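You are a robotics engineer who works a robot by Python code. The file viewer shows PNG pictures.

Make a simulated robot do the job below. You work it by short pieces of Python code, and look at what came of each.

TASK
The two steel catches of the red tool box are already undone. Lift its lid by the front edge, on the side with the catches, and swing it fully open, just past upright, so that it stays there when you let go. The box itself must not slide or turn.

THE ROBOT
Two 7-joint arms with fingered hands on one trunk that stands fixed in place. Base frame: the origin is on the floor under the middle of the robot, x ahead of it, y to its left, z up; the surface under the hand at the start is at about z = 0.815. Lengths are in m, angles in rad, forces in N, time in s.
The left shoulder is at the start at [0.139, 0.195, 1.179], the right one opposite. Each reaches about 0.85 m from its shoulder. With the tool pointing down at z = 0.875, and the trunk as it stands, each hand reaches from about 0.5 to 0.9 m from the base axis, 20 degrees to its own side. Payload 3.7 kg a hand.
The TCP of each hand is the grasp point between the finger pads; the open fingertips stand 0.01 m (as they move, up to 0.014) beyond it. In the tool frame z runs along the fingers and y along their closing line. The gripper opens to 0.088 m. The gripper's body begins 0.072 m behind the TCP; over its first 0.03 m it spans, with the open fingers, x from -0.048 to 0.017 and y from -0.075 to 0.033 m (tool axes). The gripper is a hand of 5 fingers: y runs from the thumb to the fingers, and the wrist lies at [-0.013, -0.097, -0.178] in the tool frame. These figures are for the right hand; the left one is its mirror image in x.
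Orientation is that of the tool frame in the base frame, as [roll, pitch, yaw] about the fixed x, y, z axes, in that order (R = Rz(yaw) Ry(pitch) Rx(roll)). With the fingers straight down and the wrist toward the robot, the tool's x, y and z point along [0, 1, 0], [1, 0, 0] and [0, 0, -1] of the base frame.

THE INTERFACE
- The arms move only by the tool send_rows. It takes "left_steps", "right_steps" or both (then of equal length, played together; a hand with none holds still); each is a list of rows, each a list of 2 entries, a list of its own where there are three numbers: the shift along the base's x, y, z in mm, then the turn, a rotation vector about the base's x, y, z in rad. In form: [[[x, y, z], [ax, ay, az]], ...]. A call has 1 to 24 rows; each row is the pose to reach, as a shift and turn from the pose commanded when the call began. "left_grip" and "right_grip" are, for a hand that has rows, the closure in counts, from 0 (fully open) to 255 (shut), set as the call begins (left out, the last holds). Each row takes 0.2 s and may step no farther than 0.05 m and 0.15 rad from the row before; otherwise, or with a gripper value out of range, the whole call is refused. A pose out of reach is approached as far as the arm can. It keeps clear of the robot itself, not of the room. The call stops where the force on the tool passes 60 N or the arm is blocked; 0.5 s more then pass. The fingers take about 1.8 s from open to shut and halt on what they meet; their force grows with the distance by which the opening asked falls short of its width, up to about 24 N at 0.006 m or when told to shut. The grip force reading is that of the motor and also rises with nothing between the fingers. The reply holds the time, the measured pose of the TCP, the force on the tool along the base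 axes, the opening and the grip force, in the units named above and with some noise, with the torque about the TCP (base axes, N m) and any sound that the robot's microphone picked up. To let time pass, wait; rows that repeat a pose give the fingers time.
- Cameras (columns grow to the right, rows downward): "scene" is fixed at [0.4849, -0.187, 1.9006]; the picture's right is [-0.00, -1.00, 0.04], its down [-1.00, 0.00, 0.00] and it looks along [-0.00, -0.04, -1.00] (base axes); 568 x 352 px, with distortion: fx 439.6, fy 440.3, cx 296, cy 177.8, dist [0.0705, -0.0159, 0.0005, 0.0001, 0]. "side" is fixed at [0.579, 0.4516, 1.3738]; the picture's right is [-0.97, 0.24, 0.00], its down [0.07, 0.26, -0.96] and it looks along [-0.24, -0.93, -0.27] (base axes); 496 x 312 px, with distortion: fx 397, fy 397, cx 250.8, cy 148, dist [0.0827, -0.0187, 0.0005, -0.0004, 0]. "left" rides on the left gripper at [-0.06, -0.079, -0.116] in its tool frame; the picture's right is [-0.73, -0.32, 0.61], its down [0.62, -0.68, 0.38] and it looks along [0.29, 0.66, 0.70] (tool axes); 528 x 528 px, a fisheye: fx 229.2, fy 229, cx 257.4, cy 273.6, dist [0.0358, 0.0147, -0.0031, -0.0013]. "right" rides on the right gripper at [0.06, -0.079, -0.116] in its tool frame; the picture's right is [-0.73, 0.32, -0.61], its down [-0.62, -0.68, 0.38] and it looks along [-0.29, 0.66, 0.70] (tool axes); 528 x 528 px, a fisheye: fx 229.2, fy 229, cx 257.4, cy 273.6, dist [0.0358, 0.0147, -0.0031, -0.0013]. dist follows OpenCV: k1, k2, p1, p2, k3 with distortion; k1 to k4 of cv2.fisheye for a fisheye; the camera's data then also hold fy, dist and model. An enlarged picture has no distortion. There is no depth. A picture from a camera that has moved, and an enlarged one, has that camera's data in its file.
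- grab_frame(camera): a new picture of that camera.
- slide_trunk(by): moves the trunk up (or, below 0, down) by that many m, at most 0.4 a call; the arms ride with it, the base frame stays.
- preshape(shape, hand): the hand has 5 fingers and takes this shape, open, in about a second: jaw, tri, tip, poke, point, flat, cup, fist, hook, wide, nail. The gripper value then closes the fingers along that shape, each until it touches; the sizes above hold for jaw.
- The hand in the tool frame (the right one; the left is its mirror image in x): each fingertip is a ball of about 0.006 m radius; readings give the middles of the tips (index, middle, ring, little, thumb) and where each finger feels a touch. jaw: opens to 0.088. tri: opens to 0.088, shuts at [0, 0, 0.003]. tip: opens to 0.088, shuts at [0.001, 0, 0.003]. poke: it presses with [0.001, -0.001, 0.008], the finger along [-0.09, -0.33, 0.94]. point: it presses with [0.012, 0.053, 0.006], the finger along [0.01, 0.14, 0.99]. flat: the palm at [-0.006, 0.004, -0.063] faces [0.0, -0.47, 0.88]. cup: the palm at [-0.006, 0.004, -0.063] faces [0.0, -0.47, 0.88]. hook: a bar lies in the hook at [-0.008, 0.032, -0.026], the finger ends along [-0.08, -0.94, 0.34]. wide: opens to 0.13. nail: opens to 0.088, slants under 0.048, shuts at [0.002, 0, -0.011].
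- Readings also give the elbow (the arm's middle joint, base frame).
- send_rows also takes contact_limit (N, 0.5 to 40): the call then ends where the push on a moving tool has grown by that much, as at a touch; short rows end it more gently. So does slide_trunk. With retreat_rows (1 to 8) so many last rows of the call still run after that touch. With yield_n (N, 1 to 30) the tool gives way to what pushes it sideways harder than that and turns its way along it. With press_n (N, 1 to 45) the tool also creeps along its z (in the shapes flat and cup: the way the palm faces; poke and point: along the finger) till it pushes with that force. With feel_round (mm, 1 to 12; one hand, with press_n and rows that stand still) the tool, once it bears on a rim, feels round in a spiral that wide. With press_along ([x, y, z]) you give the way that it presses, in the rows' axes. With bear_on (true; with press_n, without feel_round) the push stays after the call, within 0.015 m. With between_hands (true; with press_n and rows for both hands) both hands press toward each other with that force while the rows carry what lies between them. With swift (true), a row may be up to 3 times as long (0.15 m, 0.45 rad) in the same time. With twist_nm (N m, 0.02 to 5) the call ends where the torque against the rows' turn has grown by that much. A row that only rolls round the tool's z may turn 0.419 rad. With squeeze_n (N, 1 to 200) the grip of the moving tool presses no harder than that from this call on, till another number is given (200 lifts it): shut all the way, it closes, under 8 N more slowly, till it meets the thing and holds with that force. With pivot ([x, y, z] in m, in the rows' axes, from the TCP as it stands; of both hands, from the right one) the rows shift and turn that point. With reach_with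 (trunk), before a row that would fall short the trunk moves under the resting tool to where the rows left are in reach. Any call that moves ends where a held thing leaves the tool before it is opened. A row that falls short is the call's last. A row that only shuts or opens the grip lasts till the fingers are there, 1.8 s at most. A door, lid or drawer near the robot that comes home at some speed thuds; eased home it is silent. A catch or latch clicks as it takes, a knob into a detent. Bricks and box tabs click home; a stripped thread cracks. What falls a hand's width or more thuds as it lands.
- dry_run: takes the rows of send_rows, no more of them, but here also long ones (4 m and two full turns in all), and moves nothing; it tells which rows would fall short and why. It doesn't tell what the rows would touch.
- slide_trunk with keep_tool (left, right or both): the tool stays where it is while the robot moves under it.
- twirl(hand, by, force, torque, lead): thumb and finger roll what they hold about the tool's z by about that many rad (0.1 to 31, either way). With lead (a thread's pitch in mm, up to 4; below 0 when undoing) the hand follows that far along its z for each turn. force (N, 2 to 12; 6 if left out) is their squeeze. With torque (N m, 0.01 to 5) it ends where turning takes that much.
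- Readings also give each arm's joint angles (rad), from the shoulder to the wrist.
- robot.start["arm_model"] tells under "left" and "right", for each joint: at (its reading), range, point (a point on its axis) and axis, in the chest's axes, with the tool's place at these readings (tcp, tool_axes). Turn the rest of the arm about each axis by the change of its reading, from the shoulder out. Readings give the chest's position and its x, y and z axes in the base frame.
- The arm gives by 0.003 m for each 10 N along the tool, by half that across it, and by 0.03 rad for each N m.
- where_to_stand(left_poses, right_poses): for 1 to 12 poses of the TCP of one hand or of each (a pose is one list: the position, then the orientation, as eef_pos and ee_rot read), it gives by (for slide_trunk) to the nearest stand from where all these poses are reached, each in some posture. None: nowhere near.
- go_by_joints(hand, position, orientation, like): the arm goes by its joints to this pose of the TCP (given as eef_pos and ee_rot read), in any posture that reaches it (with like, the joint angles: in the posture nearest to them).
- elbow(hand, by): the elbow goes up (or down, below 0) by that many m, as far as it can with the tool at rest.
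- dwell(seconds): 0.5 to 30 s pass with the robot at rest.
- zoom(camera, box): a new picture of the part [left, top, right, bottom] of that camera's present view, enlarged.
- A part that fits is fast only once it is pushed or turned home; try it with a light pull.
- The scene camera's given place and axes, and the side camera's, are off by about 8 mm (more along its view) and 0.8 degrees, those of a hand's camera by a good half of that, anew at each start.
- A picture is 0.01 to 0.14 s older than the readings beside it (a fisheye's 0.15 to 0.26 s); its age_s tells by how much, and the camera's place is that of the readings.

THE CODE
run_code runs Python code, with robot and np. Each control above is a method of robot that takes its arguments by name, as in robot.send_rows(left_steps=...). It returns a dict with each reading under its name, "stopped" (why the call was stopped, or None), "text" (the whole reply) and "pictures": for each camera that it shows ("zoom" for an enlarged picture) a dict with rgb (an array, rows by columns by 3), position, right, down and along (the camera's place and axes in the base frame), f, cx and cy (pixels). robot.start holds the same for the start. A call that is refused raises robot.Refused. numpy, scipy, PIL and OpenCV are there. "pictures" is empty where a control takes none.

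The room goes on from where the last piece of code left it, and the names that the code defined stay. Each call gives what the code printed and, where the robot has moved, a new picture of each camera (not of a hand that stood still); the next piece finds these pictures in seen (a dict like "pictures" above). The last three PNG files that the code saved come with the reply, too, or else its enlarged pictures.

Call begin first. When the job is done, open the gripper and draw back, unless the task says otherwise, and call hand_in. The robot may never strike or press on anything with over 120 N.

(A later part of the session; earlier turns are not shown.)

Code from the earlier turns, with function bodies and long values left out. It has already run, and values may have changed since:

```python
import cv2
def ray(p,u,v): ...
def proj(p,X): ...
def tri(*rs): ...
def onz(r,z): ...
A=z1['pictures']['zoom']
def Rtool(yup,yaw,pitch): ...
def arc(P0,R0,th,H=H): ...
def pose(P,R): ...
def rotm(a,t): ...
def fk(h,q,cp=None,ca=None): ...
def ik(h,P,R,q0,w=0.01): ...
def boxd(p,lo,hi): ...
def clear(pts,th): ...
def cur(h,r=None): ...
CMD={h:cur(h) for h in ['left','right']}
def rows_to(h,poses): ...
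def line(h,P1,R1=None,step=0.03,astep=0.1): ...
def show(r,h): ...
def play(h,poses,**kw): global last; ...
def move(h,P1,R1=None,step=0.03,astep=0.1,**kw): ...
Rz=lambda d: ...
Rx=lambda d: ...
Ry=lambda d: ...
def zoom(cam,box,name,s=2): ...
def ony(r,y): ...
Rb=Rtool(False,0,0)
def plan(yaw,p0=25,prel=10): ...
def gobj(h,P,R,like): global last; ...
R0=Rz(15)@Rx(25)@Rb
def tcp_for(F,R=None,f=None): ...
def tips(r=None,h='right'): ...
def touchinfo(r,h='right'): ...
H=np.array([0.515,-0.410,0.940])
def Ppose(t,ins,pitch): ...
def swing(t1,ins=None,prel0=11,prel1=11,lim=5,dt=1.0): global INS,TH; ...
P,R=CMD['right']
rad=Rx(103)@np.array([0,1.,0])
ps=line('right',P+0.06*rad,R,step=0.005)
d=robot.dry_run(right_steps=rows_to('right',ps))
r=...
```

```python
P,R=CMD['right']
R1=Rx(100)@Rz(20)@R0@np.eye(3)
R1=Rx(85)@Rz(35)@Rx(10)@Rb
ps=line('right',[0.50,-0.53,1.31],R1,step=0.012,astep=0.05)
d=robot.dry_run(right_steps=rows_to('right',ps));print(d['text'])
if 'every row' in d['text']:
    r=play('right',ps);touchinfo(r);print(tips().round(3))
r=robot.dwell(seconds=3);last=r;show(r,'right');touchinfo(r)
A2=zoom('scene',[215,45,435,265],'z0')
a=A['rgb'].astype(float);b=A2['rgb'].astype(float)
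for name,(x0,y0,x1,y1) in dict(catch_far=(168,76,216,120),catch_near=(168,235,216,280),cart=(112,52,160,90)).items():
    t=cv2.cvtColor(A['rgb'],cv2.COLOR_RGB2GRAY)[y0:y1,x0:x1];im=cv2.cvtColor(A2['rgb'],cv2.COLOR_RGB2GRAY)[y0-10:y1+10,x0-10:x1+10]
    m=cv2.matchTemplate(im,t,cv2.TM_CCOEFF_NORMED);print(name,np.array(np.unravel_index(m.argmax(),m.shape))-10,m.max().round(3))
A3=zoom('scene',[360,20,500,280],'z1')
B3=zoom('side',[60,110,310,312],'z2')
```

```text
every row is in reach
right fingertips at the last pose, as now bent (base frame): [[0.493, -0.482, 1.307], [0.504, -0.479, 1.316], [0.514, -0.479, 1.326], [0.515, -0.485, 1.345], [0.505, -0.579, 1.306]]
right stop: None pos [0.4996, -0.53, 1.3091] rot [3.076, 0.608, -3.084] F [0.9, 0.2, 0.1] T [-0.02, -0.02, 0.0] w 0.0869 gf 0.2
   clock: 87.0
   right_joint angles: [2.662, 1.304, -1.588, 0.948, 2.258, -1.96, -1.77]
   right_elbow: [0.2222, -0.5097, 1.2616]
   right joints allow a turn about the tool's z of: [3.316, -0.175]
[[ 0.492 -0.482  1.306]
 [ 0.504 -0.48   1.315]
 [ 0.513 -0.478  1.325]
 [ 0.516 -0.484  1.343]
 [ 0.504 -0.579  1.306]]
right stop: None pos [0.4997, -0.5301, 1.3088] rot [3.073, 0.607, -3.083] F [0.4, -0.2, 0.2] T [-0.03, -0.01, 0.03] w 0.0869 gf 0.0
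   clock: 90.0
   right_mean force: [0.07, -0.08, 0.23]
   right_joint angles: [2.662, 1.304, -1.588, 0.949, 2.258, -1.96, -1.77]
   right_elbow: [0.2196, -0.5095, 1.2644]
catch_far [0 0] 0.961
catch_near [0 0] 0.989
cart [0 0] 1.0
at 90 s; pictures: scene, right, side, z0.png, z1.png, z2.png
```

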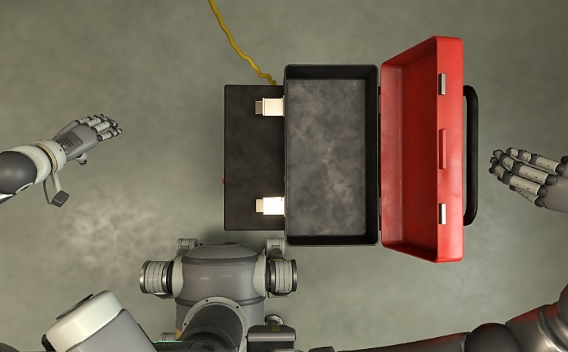

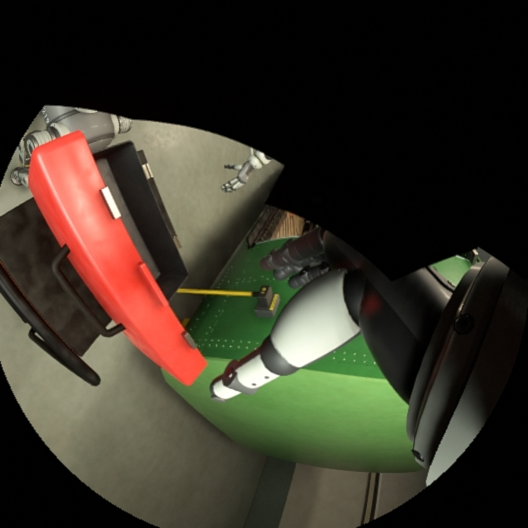

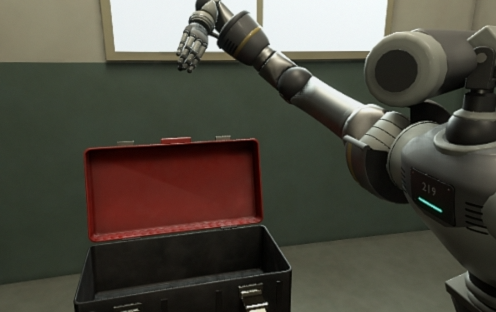

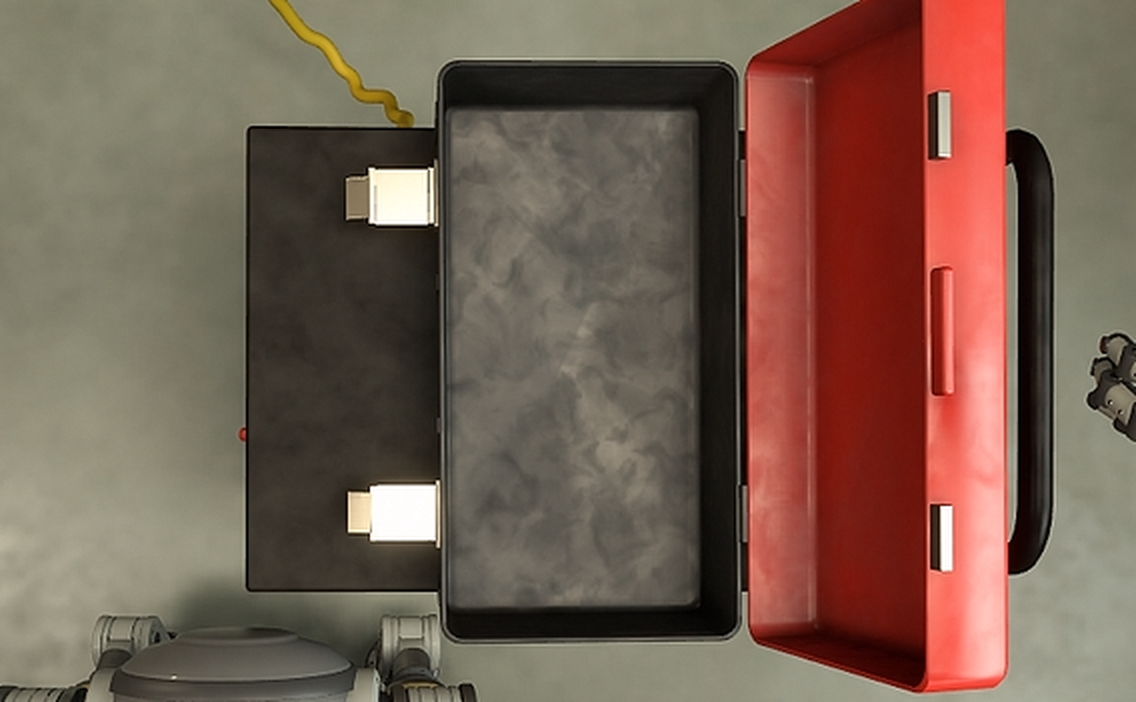

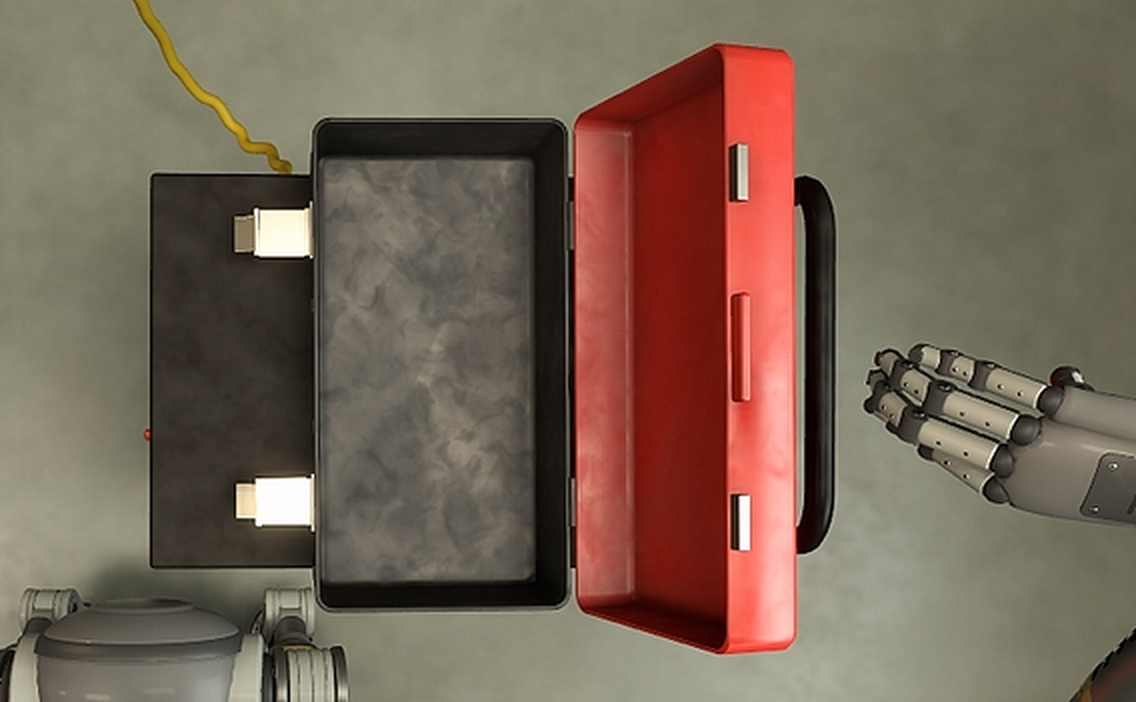

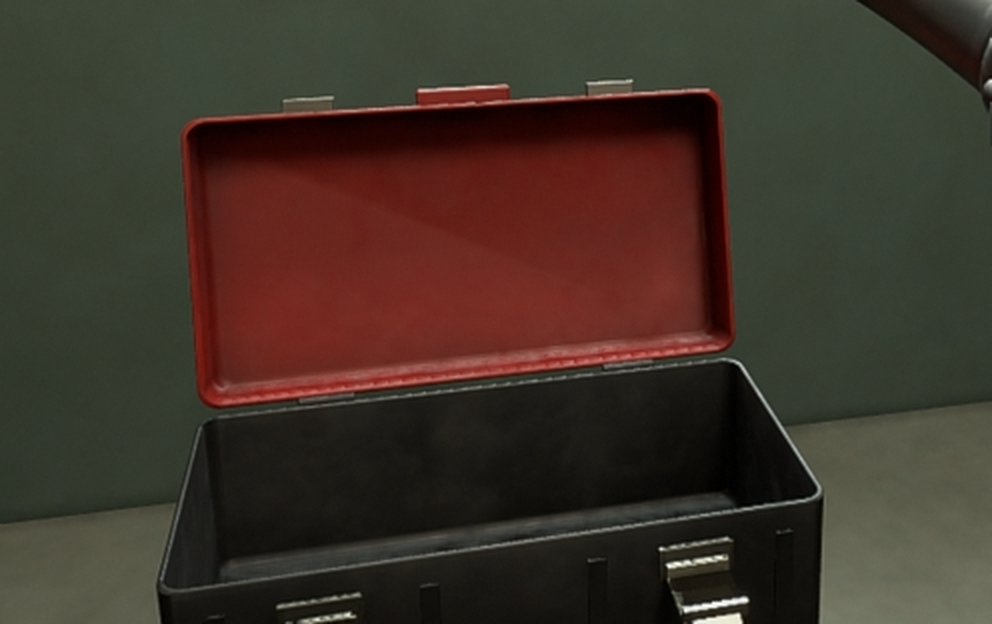

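```python
lip,e=tri(ray(A3,738/2,346/2),ray(B3,462/2,89/2));hg,e2=tri(ray(A3,571/2,502/2),ray(B3,628/2,366/2))
print(lip,e,hg,e2,'angle',np.degrees(np.arctan2(lip[2]-hg[2],lip[1]-hg[1])))
print('lid handle about',(H+Rx(104)@np.array([0,0.105,0.095])).round(3),'cart handle y -0.587 z 0.984')
```

```text
[ 0.531  -0.4699  1.1426] [0.0021, 0.0021] [ 0.4175 -0.4117  0.9275] [0.0012, 0.0012] angle 105.14010784658166
lid handle about [ 0.515 -0.528  1.019] cart handle y -0.587 z 0.984
at 90 s; pictures: none, as the robot has not moved
```

Request:
hand_in()

```text
Handed in.
```

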